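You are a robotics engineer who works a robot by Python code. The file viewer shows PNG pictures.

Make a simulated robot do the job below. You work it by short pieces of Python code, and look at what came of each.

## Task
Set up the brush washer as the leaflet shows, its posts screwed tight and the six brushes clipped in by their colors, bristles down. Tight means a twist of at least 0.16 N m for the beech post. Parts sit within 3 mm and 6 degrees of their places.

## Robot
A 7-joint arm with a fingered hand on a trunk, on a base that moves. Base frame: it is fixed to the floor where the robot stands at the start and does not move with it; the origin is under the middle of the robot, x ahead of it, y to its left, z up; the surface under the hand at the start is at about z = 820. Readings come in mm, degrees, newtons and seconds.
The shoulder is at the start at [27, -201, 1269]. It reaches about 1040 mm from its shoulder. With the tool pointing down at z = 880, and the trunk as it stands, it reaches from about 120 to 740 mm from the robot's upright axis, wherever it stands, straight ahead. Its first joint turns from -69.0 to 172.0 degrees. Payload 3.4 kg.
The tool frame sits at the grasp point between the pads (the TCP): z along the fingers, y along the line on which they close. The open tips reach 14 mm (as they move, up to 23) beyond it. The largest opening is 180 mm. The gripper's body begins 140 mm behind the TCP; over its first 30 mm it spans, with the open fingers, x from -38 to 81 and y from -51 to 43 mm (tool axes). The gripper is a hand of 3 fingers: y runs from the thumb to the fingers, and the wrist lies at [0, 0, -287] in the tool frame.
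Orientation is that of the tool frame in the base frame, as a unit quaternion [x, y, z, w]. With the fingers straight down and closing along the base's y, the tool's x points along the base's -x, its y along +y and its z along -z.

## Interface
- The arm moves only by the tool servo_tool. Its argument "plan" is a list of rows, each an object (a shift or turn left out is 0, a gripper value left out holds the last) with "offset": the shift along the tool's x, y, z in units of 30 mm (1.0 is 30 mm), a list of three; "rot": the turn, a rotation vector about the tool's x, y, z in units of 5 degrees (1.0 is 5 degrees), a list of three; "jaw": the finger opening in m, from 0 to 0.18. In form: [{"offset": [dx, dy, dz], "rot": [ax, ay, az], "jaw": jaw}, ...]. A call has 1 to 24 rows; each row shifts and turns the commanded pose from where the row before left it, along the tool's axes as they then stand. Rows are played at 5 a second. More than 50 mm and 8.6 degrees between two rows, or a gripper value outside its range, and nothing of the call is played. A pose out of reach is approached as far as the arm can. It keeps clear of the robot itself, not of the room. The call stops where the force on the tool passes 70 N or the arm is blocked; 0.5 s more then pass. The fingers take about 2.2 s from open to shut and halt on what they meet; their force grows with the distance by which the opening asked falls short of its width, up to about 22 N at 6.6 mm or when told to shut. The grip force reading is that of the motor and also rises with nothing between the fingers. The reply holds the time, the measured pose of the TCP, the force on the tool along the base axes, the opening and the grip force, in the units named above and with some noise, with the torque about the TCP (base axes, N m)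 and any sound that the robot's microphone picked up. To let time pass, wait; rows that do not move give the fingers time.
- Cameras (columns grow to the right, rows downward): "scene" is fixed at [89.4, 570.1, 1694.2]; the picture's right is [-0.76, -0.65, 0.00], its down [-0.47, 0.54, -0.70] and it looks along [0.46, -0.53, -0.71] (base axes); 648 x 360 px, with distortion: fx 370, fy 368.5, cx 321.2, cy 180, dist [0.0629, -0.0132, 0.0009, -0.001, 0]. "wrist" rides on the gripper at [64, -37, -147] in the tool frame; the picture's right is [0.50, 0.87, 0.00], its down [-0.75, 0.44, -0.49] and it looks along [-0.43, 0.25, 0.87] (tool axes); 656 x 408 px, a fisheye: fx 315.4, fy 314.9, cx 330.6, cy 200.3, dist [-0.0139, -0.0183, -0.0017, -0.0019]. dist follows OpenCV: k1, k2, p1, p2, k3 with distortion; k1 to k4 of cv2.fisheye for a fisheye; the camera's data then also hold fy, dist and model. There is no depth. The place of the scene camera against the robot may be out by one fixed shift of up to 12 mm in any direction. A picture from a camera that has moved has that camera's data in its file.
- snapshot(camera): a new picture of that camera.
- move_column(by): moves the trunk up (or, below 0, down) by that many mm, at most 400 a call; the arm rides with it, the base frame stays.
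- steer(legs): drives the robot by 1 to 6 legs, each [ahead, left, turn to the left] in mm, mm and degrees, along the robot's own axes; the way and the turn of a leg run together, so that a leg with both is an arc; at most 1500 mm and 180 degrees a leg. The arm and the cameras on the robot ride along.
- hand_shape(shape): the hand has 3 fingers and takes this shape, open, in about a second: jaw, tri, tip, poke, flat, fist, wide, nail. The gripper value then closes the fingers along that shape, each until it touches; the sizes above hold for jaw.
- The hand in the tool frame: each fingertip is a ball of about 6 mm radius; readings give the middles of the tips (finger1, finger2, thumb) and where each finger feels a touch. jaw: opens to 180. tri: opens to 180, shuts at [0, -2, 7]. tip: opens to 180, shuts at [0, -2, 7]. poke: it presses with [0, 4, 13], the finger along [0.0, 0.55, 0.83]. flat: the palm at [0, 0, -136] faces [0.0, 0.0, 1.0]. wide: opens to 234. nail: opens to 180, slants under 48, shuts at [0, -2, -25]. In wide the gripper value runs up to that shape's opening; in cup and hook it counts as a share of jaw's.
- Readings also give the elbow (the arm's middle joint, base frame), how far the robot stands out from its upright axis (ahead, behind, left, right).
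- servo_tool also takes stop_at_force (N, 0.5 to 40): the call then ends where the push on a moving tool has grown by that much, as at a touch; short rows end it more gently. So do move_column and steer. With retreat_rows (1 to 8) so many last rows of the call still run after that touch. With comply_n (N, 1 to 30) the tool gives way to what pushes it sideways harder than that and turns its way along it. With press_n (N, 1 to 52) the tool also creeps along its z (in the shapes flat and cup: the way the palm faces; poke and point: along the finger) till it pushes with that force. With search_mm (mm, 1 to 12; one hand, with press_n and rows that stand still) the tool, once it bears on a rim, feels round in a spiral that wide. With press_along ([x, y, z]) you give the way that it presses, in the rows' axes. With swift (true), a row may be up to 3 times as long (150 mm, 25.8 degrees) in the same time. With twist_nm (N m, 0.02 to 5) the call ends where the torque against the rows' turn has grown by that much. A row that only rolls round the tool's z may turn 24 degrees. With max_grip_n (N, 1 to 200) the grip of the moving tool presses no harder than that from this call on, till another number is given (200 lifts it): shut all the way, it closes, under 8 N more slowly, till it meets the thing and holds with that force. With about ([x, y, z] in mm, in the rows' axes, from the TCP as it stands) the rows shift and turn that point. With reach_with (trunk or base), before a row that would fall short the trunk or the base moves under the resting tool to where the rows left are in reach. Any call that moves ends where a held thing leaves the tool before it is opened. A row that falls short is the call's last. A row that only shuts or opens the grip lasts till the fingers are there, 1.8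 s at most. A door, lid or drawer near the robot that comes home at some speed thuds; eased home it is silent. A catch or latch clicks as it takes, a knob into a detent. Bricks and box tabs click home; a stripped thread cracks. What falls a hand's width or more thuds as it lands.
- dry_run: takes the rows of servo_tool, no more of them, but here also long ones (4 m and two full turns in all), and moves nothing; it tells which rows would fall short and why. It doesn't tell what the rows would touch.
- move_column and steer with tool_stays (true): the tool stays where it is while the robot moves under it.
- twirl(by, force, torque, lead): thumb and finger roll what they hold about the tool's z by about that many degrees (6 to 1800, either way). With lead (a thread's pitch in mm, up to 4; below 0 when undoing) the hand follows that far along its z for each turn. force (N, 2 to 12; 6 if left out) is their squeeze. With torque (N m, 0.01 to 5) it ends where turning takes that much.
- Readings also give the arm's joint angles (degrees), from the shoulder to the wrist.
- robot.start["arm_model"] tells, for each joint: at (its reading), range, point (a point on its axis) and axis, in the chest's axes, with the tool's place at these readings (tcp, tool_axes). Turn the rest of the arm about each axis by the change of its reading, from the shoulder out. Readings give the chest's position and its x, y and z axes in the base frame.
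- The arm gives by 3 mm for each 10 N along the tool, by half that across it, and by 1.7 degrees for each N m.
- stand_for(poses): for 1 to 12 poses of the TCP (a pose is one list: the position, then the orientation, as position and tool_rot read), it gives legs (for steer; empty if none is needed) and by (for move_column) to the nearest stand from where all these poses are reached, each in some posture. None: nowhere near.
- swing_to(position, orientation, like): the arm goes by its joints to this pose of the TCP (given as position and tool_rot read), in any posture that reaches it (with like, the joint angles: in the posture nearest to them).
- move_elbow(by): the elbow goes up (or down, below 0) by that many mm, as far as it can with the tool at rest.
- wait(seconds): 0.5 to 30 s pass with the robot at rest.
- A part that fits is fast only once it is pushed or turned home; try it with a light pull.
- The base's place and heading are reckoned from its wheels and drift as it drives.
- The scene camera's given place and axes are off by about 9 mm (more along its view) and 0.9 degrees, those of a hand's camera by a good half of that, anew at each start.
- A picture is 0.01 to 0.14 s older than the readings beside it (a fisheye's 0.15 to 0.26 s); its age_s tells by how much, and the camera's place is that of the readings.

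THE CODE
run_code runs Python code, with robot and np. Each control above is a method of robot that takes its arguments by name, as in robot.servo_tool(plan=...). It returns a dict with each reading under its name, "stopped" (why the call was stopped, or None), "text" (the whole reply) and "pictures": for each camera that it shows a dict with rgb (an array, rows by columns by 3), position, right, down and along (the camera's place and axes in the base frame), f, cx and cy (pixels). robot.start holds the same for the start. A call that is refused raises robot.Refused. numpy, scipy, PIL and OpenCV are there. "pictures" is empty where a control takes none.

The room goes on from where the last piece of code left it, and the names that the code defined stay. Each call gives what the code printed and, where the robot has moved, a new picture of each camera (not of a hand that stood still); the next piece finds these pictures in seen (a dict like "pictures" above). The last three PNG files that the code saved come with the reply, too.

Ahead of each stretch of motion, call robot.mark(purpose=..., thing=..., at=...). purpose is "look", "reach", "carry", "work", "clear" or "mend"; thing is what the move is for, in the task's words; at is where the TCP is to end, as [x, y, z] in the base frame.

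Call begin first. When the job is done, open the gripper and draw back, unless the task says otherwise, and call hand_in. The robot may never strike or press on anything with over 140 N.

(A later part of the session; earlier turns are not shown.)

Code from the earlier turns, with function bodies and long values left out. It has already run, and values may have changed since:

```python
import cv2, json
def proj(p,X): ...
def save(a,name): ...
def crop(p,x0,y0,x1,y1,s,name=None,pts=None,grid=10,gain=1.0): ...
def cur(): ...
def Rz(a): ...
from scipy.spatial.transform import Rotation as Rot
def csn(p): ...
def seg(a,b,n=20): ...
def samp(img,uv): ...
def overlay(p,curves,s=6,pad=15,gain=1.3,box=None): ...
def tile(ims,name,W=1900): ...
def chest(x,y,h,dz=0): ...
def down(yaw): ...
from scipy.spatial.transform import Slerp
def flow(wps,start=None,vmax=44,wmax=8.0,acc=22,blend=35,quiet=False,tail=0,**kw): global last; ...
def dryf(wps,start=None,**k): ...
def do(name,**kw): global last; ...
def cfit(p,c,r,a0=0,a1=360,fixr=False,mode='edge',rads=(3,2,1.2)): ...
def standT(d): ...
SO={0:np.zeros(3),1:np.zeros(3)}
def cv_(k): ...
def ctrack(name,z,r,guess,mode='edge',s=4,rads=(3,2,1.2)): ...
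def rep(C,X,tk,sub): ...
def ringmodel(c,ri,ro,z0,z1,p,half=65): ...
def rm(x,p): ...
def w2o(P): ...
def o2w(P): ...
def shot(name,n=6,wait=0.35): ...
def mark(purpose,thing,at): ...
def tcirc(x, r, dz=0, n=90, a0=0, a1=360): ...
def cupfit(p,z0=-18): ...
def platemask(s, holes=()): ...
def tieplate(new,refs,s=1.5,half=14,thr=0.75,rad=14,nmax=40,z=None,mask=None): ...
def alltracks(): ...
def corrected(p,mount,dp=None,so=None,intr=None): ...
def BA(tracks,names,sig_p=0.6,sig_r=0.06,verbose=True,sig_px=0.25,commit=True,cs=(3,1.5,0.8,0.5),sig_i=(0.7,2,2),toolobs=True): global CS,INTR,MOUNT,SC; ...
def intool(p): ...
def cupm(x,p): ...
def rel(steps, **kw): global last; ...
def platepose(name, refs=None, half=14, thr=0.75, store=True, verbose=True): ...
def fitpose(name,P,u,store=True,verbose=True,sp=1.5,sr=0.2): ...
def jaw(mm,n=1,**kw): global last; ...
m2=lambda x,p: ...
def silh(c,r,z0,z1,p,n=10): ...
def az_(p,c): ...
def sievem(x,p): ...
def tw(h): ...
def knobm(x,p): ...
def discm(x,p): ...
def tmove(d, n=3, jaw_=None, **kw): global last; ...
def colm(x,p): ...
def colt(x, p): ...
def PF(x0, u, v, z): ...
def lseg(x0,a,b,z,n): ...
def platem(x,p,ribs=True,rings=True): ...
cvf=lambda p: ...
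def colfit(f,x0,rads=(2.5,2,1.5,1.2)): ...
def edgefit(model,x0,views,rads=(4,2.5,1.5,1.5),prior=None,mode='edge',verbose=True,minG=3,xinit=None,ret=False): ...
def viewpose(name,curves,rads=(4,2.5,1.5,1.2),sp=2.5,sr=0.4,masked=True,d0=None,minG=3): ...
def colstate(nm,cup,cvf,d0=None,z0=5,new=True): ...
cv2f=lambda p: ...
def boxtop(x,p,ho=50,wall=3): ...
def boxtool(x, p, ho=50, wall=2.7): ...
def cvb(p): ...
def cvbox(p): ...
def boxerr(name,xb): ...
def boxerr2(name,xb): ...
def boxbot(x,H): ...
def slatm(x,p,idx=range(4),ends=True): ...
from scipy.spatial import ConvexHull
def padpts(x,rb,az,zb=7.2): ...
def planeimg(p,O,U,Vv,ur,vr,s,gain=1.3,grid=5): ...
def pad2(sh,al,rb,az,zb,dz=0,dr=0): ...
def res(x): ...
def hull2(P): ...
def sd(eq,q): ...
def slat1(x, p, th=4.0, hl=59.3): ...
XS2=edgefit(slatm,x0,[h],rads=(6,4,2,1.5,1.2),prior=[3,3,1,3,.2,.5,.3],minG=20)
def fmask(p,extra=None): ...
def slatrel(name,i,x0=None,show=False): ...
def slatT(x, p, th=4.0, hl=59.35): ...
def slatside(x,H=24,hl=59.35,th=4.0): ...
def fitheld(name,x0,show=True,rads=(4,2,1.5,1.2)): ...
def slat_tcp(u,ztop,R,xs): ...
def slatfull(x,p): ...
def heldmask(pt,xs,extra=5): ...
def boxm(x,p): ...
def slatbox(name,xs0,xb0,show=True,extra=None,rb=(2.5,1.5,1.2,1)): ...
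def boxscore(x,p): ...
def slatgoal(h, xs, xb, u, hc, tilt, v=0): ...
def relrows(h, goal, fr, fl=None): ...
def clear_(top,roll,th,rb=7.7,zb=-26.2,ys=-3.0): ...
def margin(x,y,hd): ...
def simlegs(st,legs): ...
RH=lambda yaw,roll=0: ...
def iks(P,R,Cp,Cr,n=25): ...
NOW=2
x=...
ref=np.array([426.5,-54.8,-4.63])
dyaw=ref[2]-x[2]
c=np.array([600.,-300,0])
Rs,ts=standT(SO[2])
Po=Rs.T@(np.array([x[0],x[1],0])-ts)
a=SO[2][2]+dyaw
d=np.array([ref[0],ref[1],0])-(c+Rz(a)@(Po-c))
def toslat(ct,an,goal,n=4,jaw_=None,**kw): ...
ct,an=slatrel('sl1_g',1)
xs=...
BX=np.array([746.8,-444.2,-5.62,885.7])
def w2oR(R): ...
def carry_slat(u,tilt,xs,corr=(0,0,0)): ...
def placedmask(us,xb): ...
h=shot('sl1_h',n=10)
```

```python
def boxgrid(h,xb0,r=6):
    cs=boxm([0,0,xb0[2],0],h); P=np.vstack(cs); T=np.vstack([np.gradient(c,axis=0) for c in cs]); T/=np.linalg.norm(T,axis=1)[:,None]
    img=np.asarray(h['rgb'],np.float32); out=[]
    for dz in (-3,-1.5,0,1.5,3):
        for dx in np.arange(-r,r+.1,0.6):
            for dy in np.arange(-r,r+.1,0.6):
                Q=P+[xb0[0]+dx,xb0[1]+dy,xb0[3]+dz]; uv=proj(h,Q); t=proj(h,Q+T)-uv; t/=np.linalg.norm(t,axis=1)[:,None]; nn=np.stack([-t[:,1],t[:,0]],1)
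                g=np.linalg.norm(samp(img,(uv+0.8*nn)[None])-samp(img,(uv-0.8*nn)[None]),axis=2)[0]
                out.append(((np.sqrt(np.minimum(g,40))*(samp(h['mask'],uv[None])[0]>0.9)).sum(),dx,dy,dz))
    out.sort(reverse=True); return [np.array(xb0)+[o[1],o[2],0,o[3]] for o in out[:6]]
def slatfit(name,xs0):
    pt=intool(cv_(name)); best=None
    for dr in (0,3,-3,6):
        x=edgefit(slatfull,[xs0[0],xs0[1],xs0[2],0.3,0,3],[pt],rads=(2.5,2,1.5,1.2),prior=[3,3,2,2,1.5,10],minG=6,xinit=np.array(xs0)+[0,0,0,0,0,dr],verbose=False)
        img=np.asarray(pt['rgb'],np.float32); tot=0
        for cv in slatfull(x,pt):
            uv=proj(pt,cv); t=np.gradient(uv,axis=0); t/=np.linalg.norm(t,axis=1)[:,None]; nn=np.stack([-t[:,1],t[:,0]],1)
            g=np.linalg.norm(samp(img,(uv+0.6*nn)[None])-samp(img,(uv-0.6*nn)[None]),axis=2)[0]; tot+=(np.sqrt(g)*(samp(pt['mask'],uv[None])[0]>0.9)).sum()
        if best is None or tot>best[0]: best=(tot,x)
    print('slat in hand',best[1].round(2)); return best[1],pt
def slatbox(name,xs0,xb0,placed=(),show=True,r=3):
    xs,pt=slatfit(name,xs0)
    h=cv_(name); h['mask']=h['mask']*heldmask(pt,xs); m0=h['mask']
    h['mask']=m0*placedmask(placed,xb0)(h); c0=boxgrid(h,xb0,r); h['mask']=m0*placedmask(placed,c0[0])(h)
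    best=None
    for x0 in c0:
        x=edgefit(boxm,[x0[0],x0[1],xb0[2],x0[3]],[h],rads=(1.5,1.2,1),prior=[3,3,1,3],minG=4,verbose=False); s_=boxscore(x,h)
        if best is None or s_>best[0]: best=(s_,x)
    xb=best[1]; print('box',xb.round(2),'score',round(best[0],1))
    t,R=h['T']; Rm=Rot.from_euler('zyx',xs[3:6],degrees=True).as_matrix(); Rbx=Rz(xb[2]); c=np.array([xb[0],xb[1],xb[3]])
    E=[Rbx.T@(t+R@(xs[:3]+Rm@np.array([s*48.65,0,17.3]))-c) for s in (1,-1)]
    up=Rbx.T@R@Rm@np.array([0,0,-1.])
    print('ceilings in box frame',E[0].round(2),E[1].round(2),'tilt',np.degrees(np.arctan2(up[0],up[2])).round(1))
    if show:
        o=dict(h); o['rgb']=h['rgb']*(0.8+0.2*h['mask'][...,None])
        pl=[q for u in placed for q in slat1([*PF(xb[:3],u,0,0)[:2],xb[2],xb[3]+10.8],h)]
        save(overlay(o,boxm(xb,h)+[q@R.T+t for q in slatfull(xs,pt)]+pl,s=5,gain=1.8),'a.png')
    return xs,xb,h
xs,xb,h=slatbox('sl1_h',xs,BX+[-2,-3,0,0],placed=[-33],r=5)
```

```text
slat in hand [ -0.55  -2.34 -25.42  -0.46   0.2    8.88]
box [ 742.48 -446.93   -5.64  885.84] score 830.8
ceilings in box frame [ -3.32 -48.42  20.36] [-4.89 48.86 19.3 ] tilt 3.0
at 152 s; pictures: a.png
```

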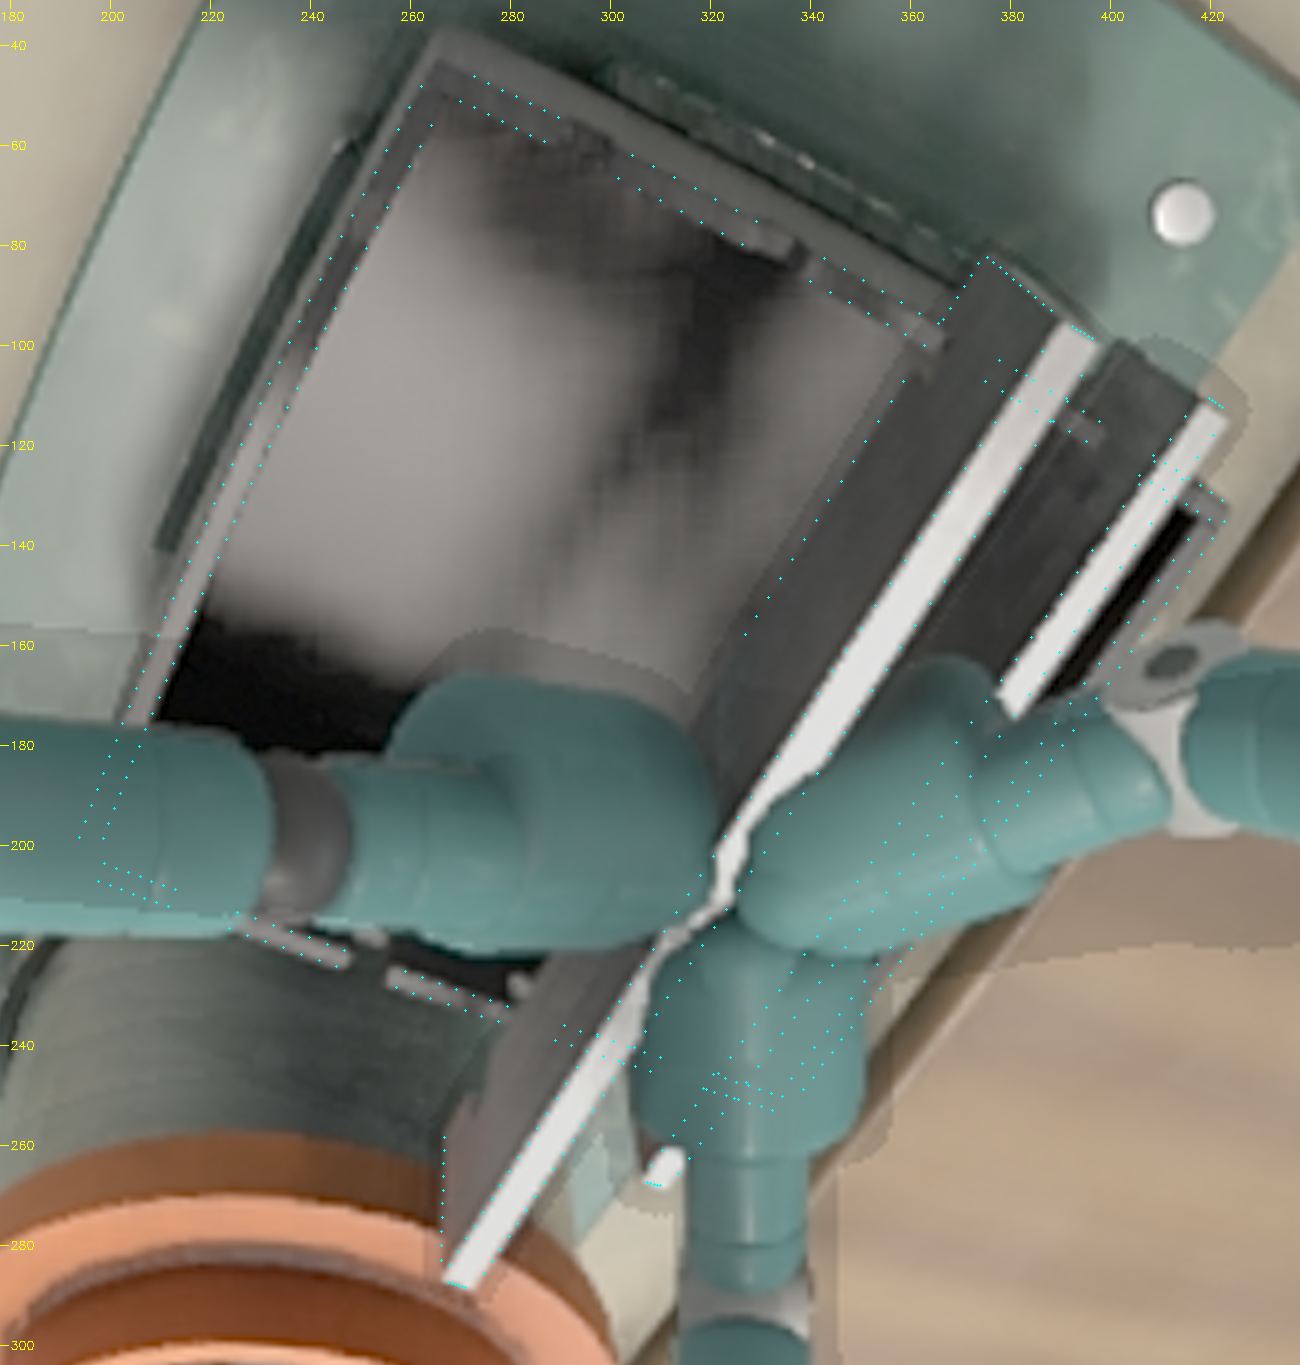

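```python
for th in (3,5,7,9): print(th,clear_(-25.4,8.9,th,rb=6.9,zb=-25.9,ys=-2.4))
rows=relrows(h,slatgoal(h,xs,xb,-11,8.5,5.5),[.2,.45,.35],[.55,.45,0])
do('servo_tool',plan=rows)
h=shot('sl1_h2',n=10); xs,xb,h=slatbox('sl1_h2',xs,xb,placed=[-33],r=4)
```

```text
3 (np.float64(4.75), np.float64(8.25), np.float64(0.75))
5 (np.float64(3.25), np.float64(8.75), np.float64(0.0))
7 (np.float64(1.5), np.float64(9.25), np.float64(0.0))
9 (np.float64(0.0), np.float64(9.75), np.float64(0.0))
shift [ -7.17   0.67 -11.04] turn [-2.47 -0.8   0.77]
t 152.9 stopped: None | pos [729.6, -434.6, 889.1] z [-0.25   0.031 -0.968] y [-0.963  0.094  0.252] F [0.4, -0.2, 0.2] T [-0.02, 0.0, -0.03] open 4.0 gf 9.2
   q [64.9, 79.6, -74.3, 49.7, -83.1, 92.8, 14.4] tips [[5.1, 4.4, -25.9], [-3.5, 4.4, -25.8], [0.5, -8.0, -25.7]]
    {'touch': [[1.8, 1.9, -23.0], [-2.5, 2.6, -24.5], [-0.4, -4.5, -26.2]], "joints allow a turn about the tool's z of": [160.0, -180.0]}
slat in hand [ -0.52  -2.38 -25.57  -0.48   0.28   8.74]
box [ 743.69 -444.8    -5.83  886.1 ] score 882.9
ceilings in box frame [-12.26 -48.76  10.68] [-12.46  48.54  10.97] tilt 5.8
at 153 s; pictures: scene, wrist, a.png
```

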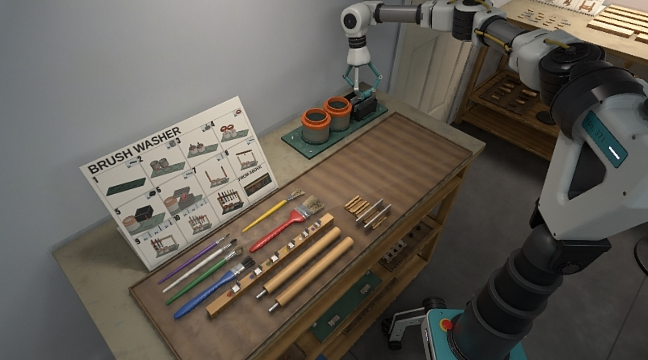

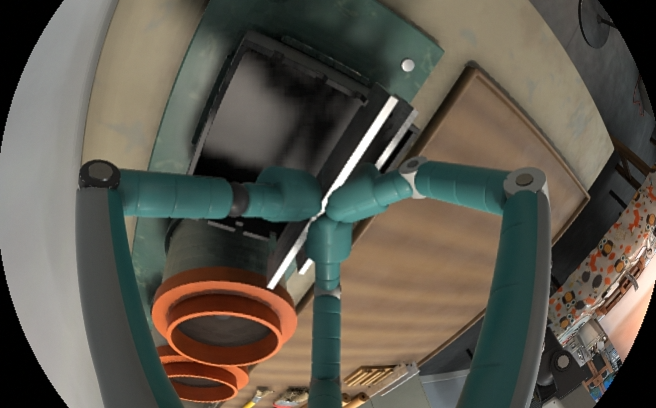

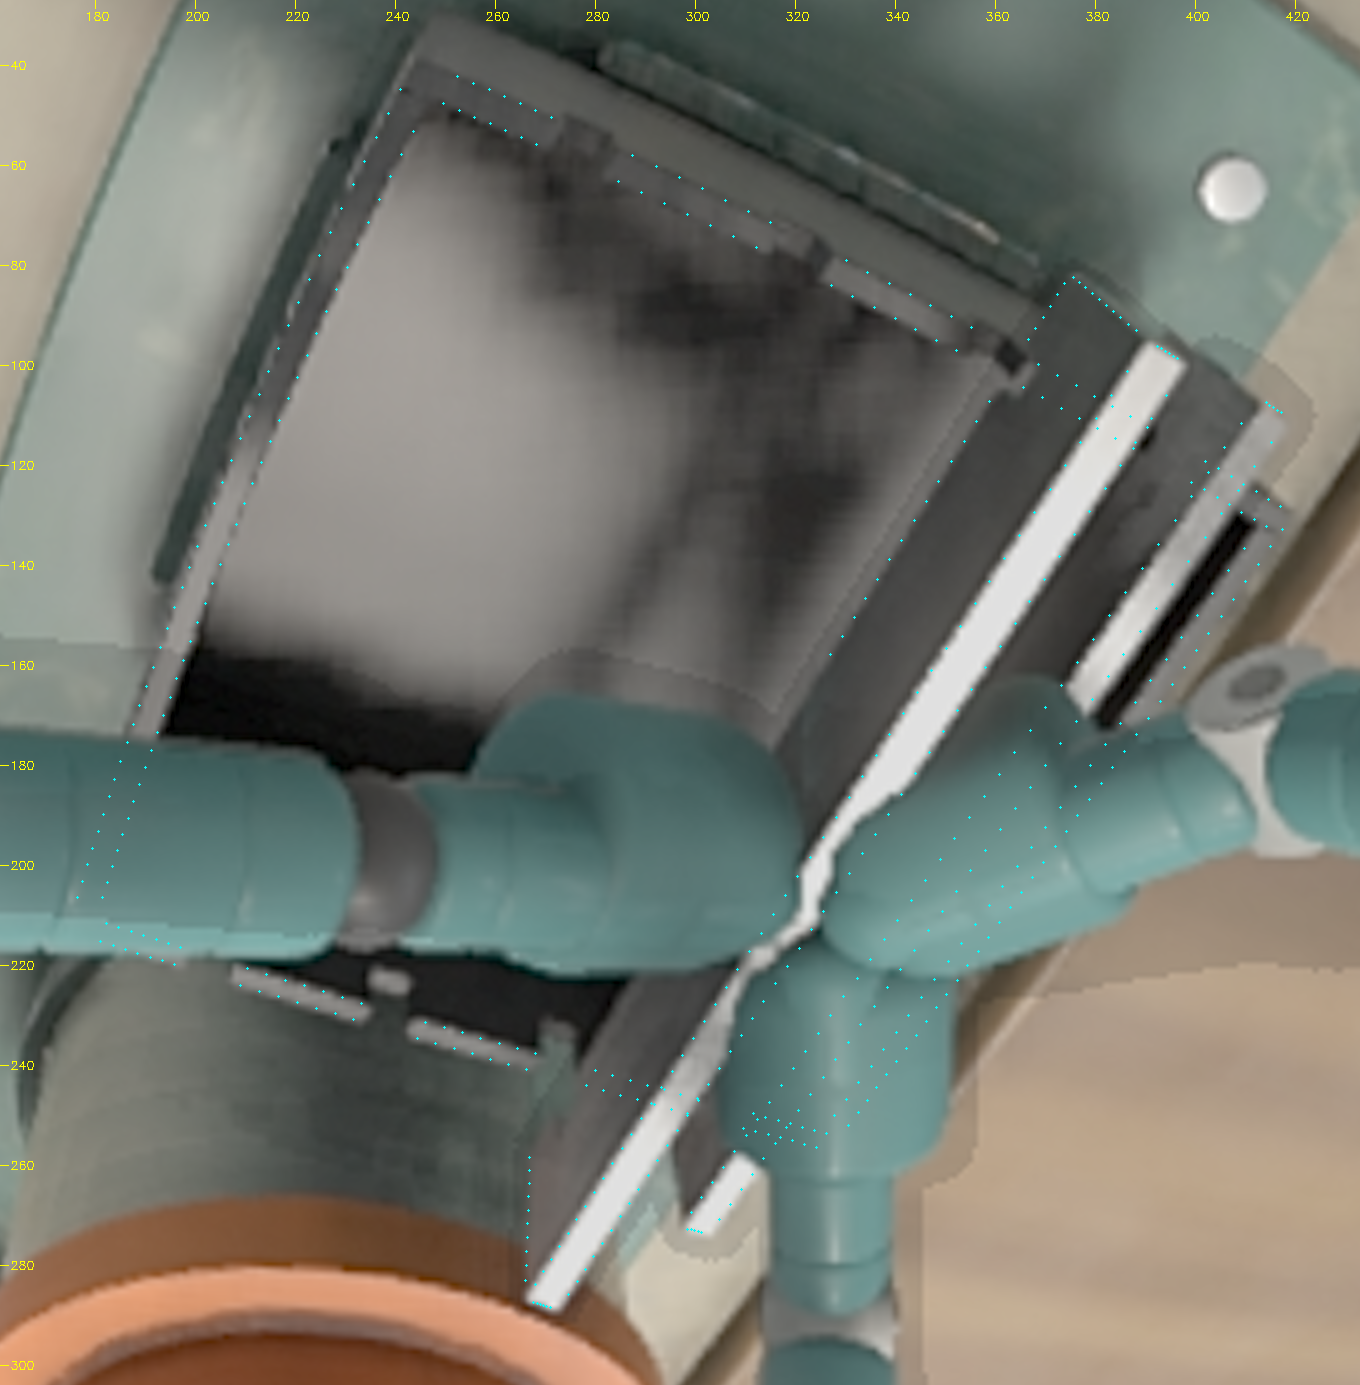

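```python
rows=relrows(h,slatgoal(h,xs,xb,-11,2,5.8),[.25,.45,.3],[.6,.4,0])
do('servo_tool',plan=rows)
h=shot('sl1_h3',n=10); xs,xb,h=slatbox('sl1_h3',xs,xb,placed=[-33],r=3)
```

```text
shift [ 1.36 -0.04 -8.82] turn [-0.01  0.14  0.15]
t 153.9 stopped: None | pos [731.8, -433.5, 879.1] z [-0.25   0.031 -0.968] y [-0.963  0.094  0.252] F [0.1, -0.8, -0.5] T [0.03, 0.0, 0.0] open 4.0 gf 8.7
   q [64.0, 78.9, -74.5, 48.9, -82.8, 91.8, 14.0] tips [[5.1, 4.4, -25.9], [-3.5, 4.4, -25.8], [0.5, -8.0, -25.7]]
    {'touch': [[2.1, 2.3, -23.9], [-1.7, 2.6, -24.3], [0.4, -5.0, -25.2]], "joints allow a turn about the tool's z of": [160.0, -180.0]}
slat in hand [ -0.55  -2.44 -25.63  -0.52   0.36   8.54]
box [ 743.59 -445.22   -5.69  883.42] score 931.7
ceilings in box frame [-11.08 -48.3    2.83] [-11.13  49.     3.  ] tilt 5.9
at 154 s; pictures: scene, wrist, a.png
```

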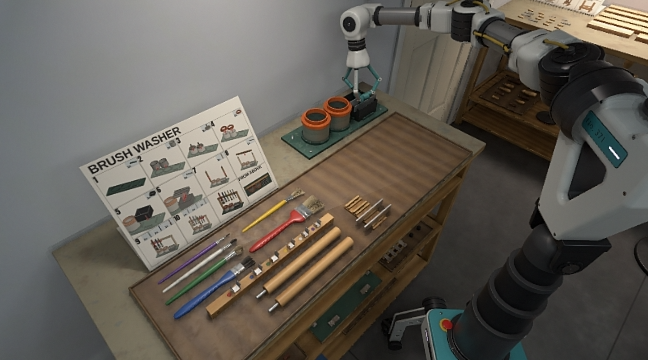

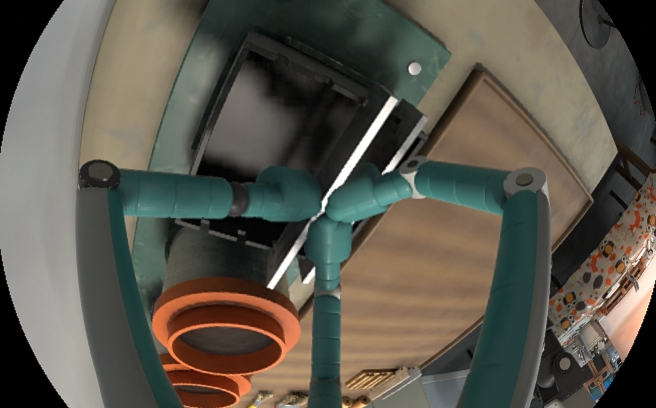

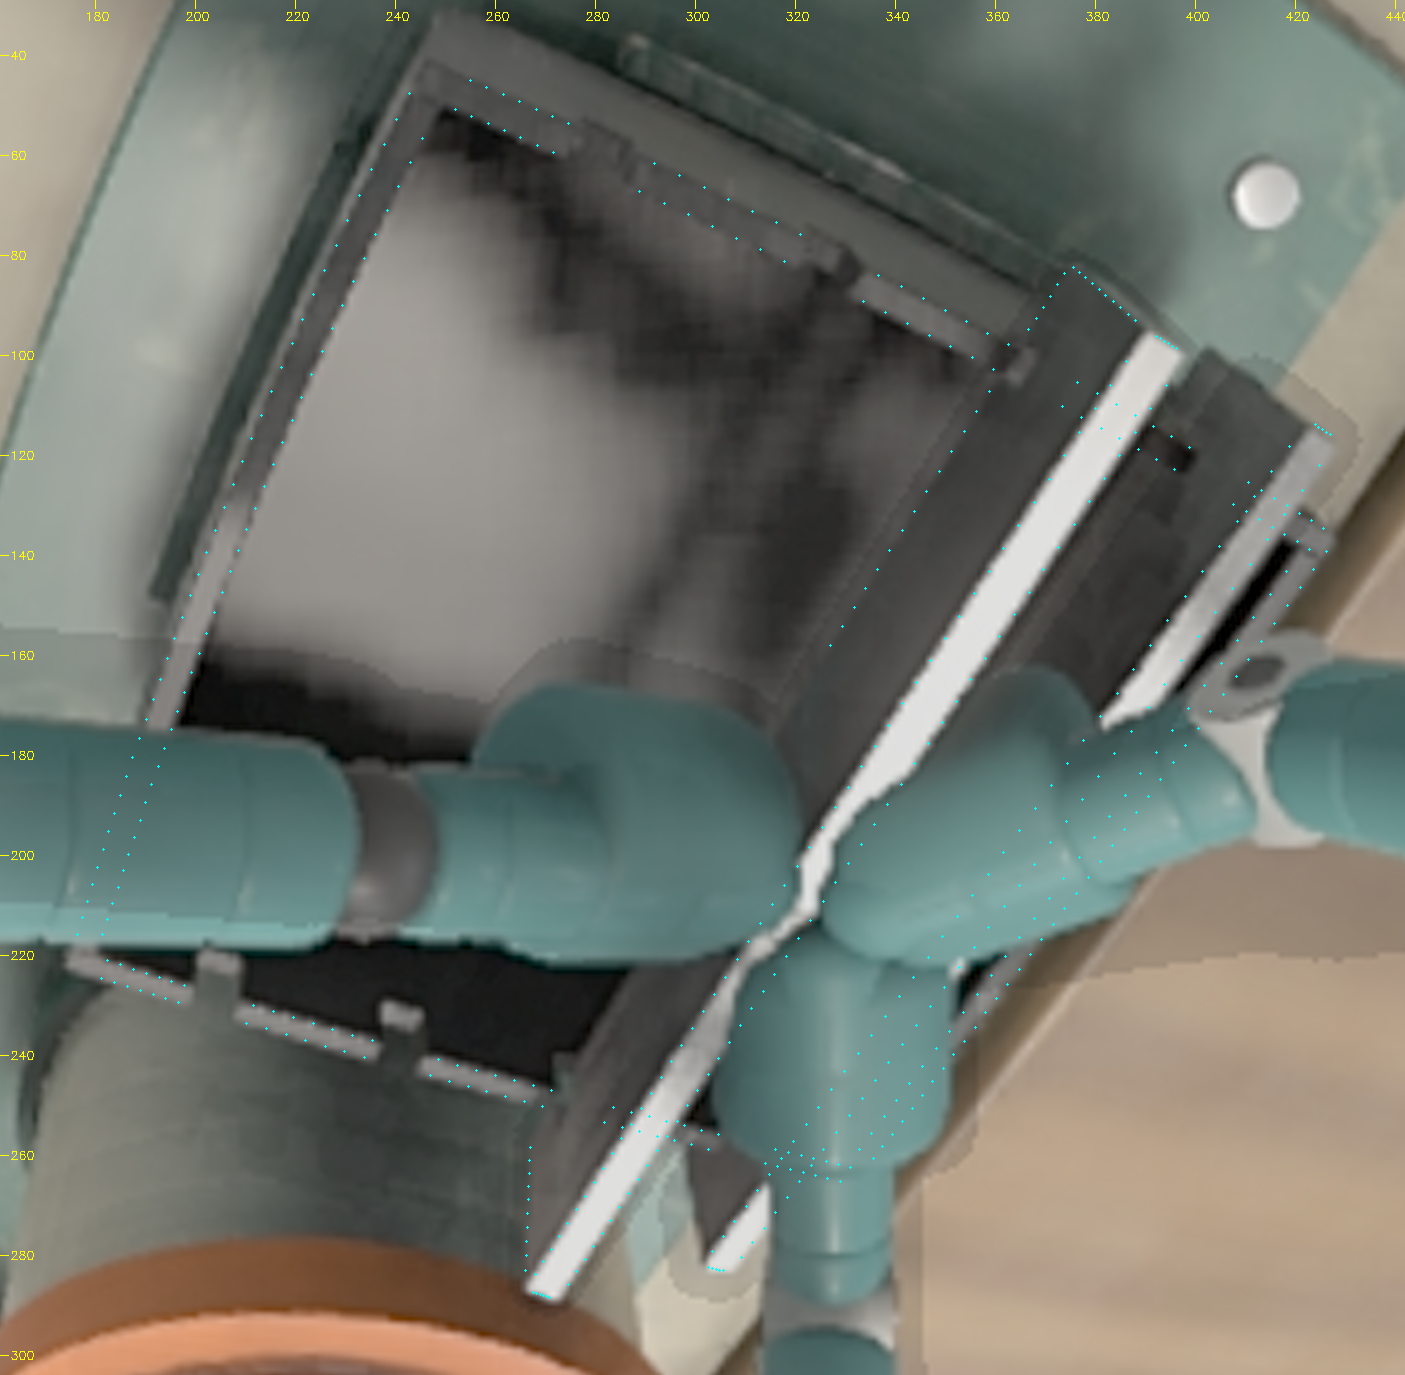

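```python
rows=relrows(h,slatgoal(h,xs,xb,-11.1,-4.5,5.9,v=0.3),[.3,.4,.3],[1,0,0])
for r_ in rows: r_['rot']=[0,0,0]
do('servo_tool',plan=rows,stop_at_force=2)
h=shot('sl1_s',n=10); xs,xb,h=slatbox('sl1_s',xs,xb,placed=[-33],r=3)
```

```text
shift [ 0.   -0.06 -7.42] turn [0.04 0.09 0.05]
t 155.3 stopped: stopped in row 3: the force on the tool changed by as much as was asked; the commanded pose now lies on the row's line, as far along as the tool got | pos [730.9, -432.7, 875.5] z [-0.247  0.03  -0.968] y [-0.964  0.094  0.249] F [-0.2, 0.1, -0.4] T [-0.05, 0.01, 0.0] open 4.1 gf 9.2
   q [63.5, 78.6, -74.5, 48.4, -82.6, 91.3, 13.8] tips [[5.1, 4.4, -25.9], [-3.5, 4.4, -25.8], [0.5, -8.0, -25.7]]
    {'touch': [[2.0, 2.5, -23.3], [-2.3, 1.9, -24.3], [-0.3, -5.2, -27.0]], "joints allow a turn about the tool's z of": [160.0, -180.0], 'stopped in row 3': "the force on the tool changed by as much as was asked; the commanded pose now lies on the row's line, as far along as the tool got"}
slat in hand [ -0.73  -2.15 -25.4   -0.16   3.81   9.07]
box [ 743.34 -447.32   -5.78  885.44] score 956.0
ceilings in box frame [-11.24 -47.88  -0.72] [-11.39  49.24  -6.75] tilt 5.4
at 155 s; pictures: scene, wrist, a.png
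```

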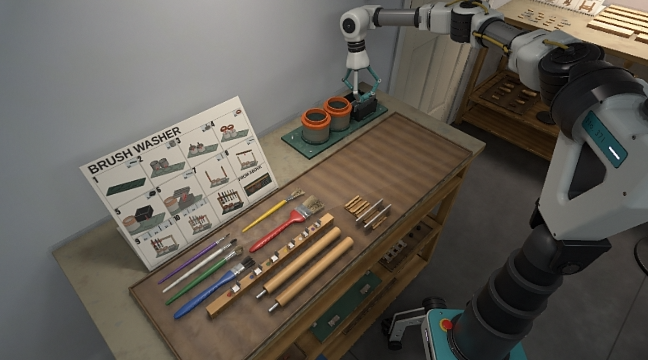

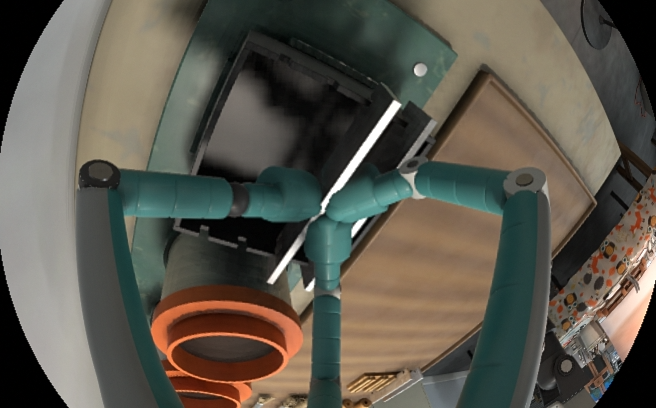

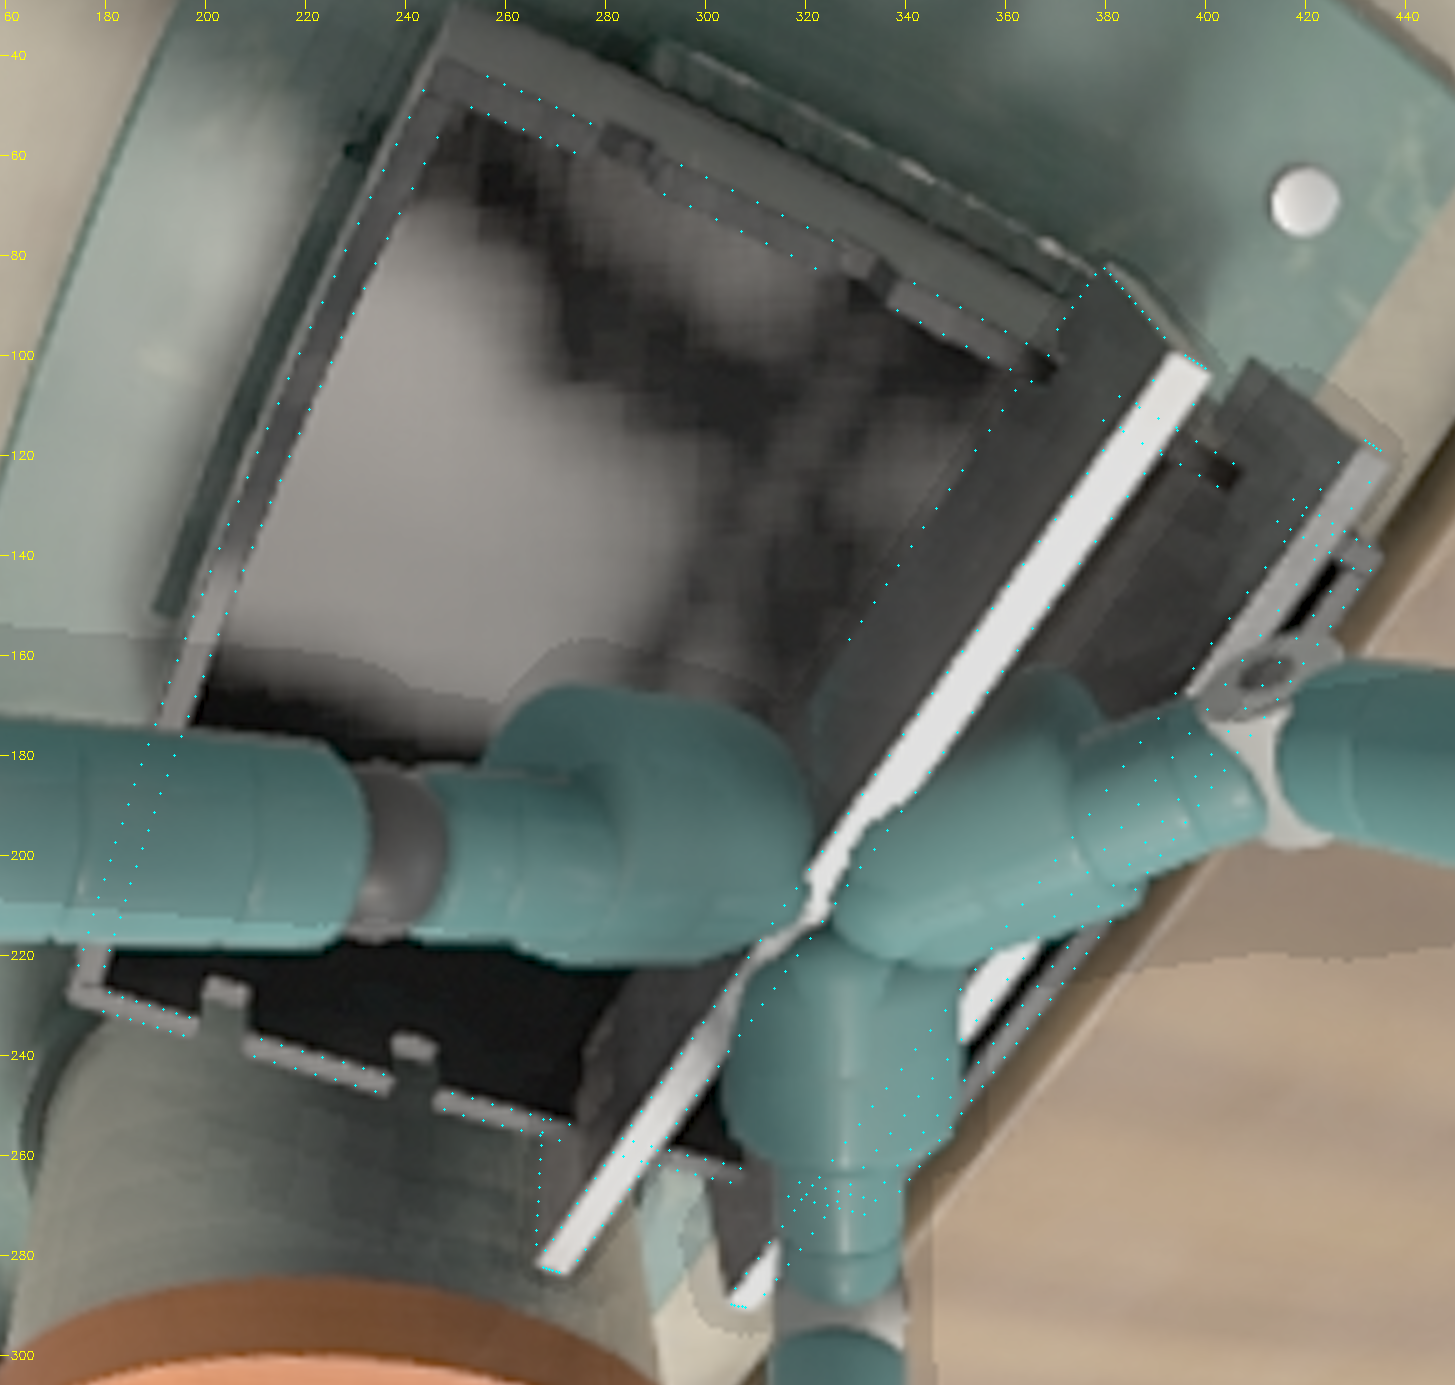

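```python
vb=w2oR(Rz(xb[2]))@np.array([0,1.,0])
rel([tuple(-0.6*vb),tuple(-0.5*vb+[0,0,-0.5]),(0,0,-1.5)],stop_at_force=3)
h=shot('sl1_s2',n=10); xs,xb,h=slatbox('sl1_s2',xs,xb,placed=[-33],r=3)
```

```text
t 156.2 stopped: None | pos [730.7, -433.2, 875.2] z [-0.247  0.03  -0.968] y [-0.964  0.094  0.249] F [0.1, 0.8, 2.6] T [0.01, -0.03, -0.01] open 4.1 gf 8.8
   q [63.4, 78.6, -74.5, 48.4, -82.5, 91.2, 13.7] tips [[5.1, 4.4, -25.9], [-3.5, 4.4, -25.8], [0.5, -8.0, -25.7]]
    {'touch': [[1.2, 2.8, -23.0], [-0.2, 1.5, -23.8], [0.6, -5.7, -25.1]], "joints allow a turn about the tool's z of": [160.0, -180.0]}
slat in hand [ -0.8   -2.18 -25.28  -0.33   3.73   8.85]
box [ 743.04 -447.63   -5.66  884.95] score 941.4
ceilings in box frame [-11.17 -47.85  -0.68] [-11.35  49.28  -6.49] tilt 5.6
at 156 s; pictures: scene, wrist, a.png
```

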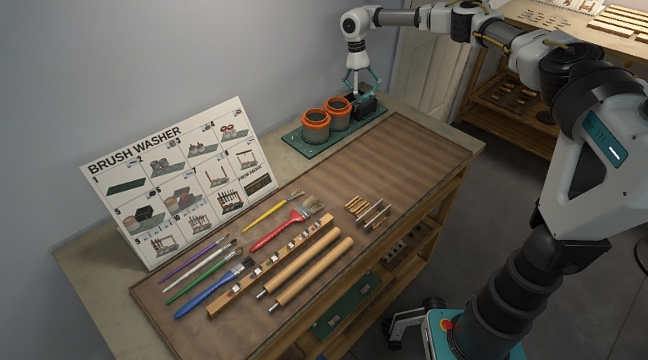

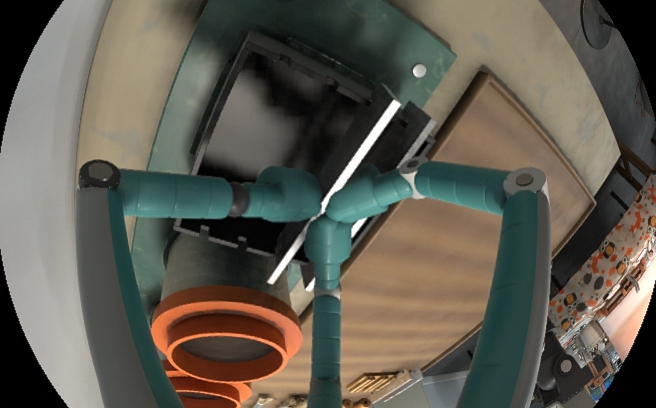

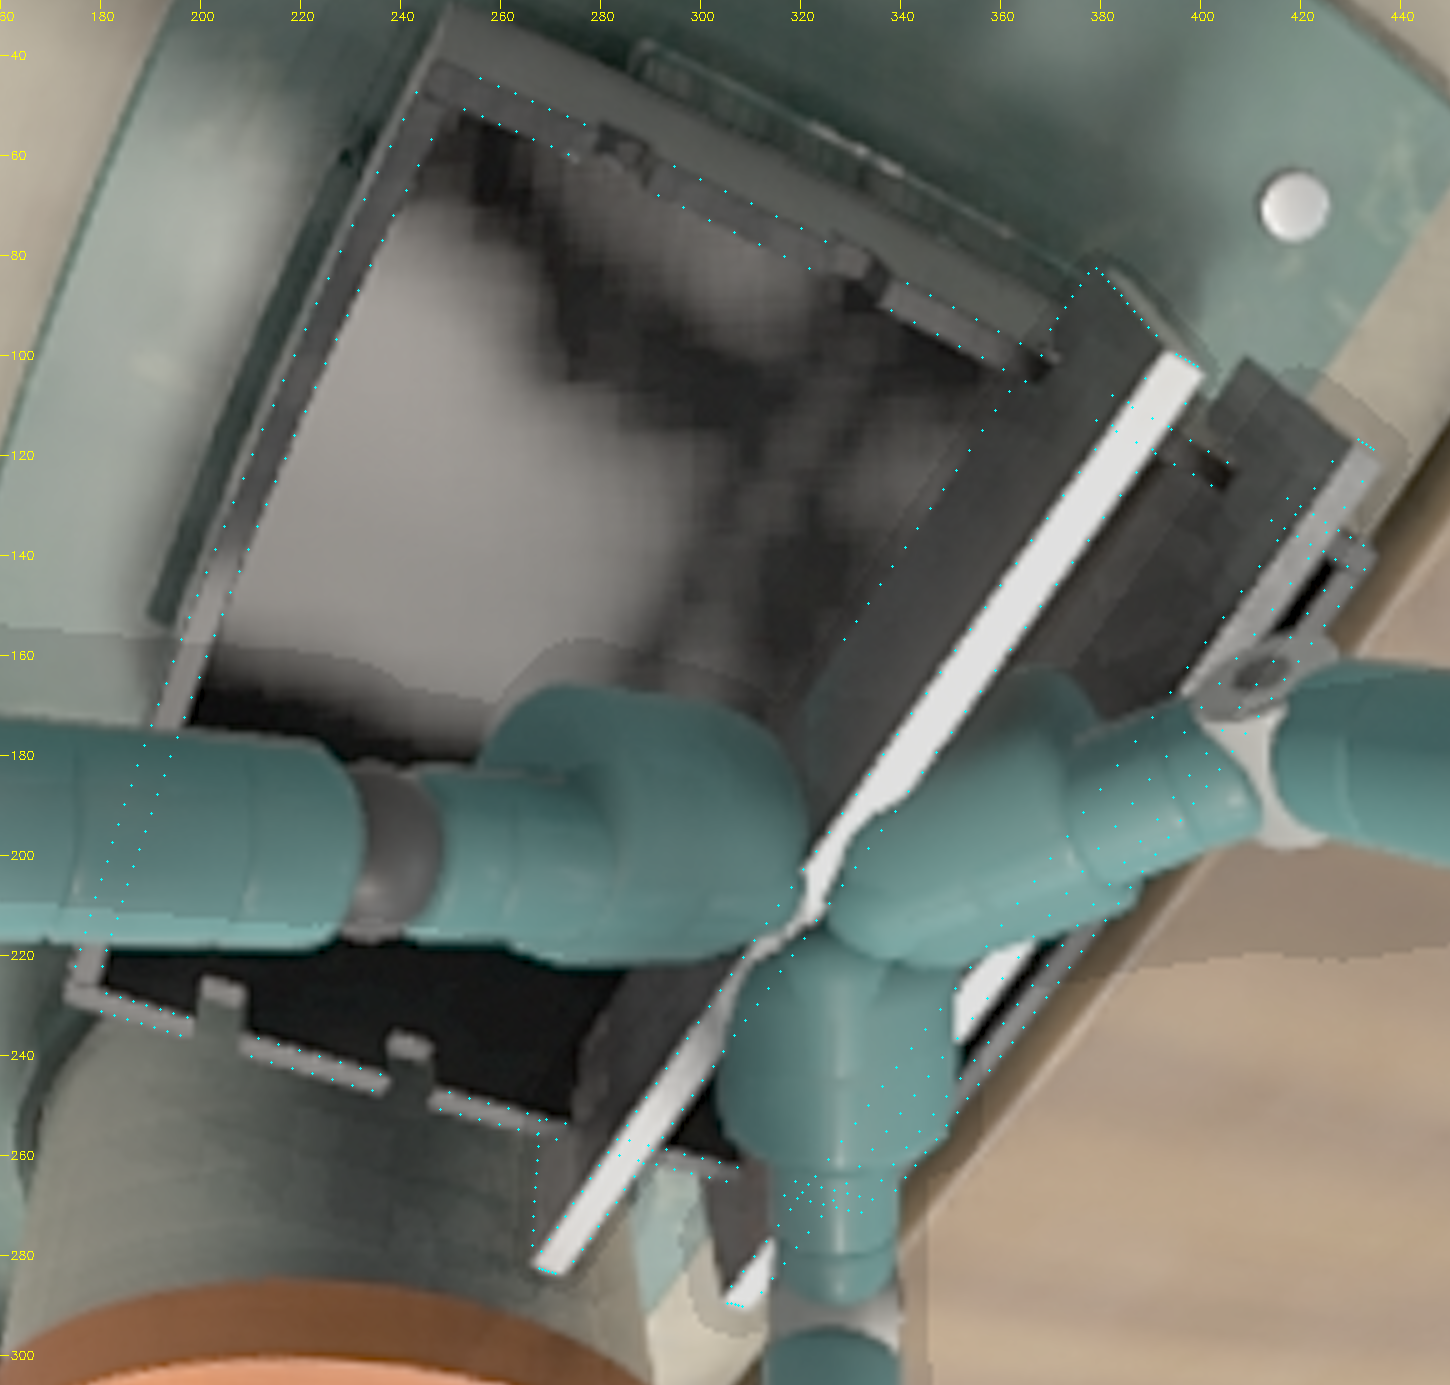

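```python
def notchpts(xb,u,s):
    P=[]
    for du in (-2.6,2.6):
        P+=[PF(xb[:3],u+du,np.linspace(47.3,50,6)*s,xb[3]),PF(xb[:3],u+du,np.linspace(47.3,50,6)*s,xb[3]-6.8)]
    return np.vstack(P)
def slatnotch(xs,h,s):
    t,R=h['T']; Rm=Rot.from_euler('zyx',xs[3:6],degrees=True).as_matrix()
    P=np.vstack([seg((s*46.6,-2,24),(s*46.6,-2,17.3),7),seg((s*46.6,-2,17.3),(s*50.7,-2,17.3),6),seg((s*50.7,-2,17.3),(s*50.7,-2,24),7)])
    return (P@Rm.T+xs[:3])@R.T+t
h2=shot('sl1_s3',n=24); h2=cv_('sl1_s3')
ims=[]
for k,pts in (('sl1_s3',None),('sl1_s3',1),('sl1_h3',None),('sl1_h2',None)):
    p=cv_(k); o=crop(p,345,82,390,120,19,gain=2.3,grid=5)
    if pts:
        for q in proj(h,np.vstack([notchpts(xb,-11,-1),notchpts(xb,11,-1)])): cv2.circle(o,(int((q[0]-345)*19),int((q[1]-82)*19)),2,(0,255,255),-1)
        for q in proj(h,slatnotch(xs,h,1)): cv2.circle(o,(int((q[0]-345)*19),int((q[1]-82)*19)),2,(255,0,0),-1)
    ims.append(o)
tile(ims,'a.png',W=1750)
# all notches of the near wall, seen from above, in several views
ims=[]
for k,x_ in (('sl1_s3',xb),):
    p=cv_(k); ims.append(planeimg(p,[x_[0],x_[1],x_[3]],PF([0,0,x_[2]],1,0,0),PF([0,0,x_[2]],0,1,0),(-52,52),(-62,-38),17,gain=2.3))
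    ims.append(planeimg(p,[x_[0],x_[1],x_[3]],PF([0,0,x_[2]],1,0,0),PF([0,0,x_[2]],0,1,0),(-52,52),(38,62),17,gain=2.3))
tile(ims,'b.png')
```

```text
at 156 s; pictures: a.png, b.png
```

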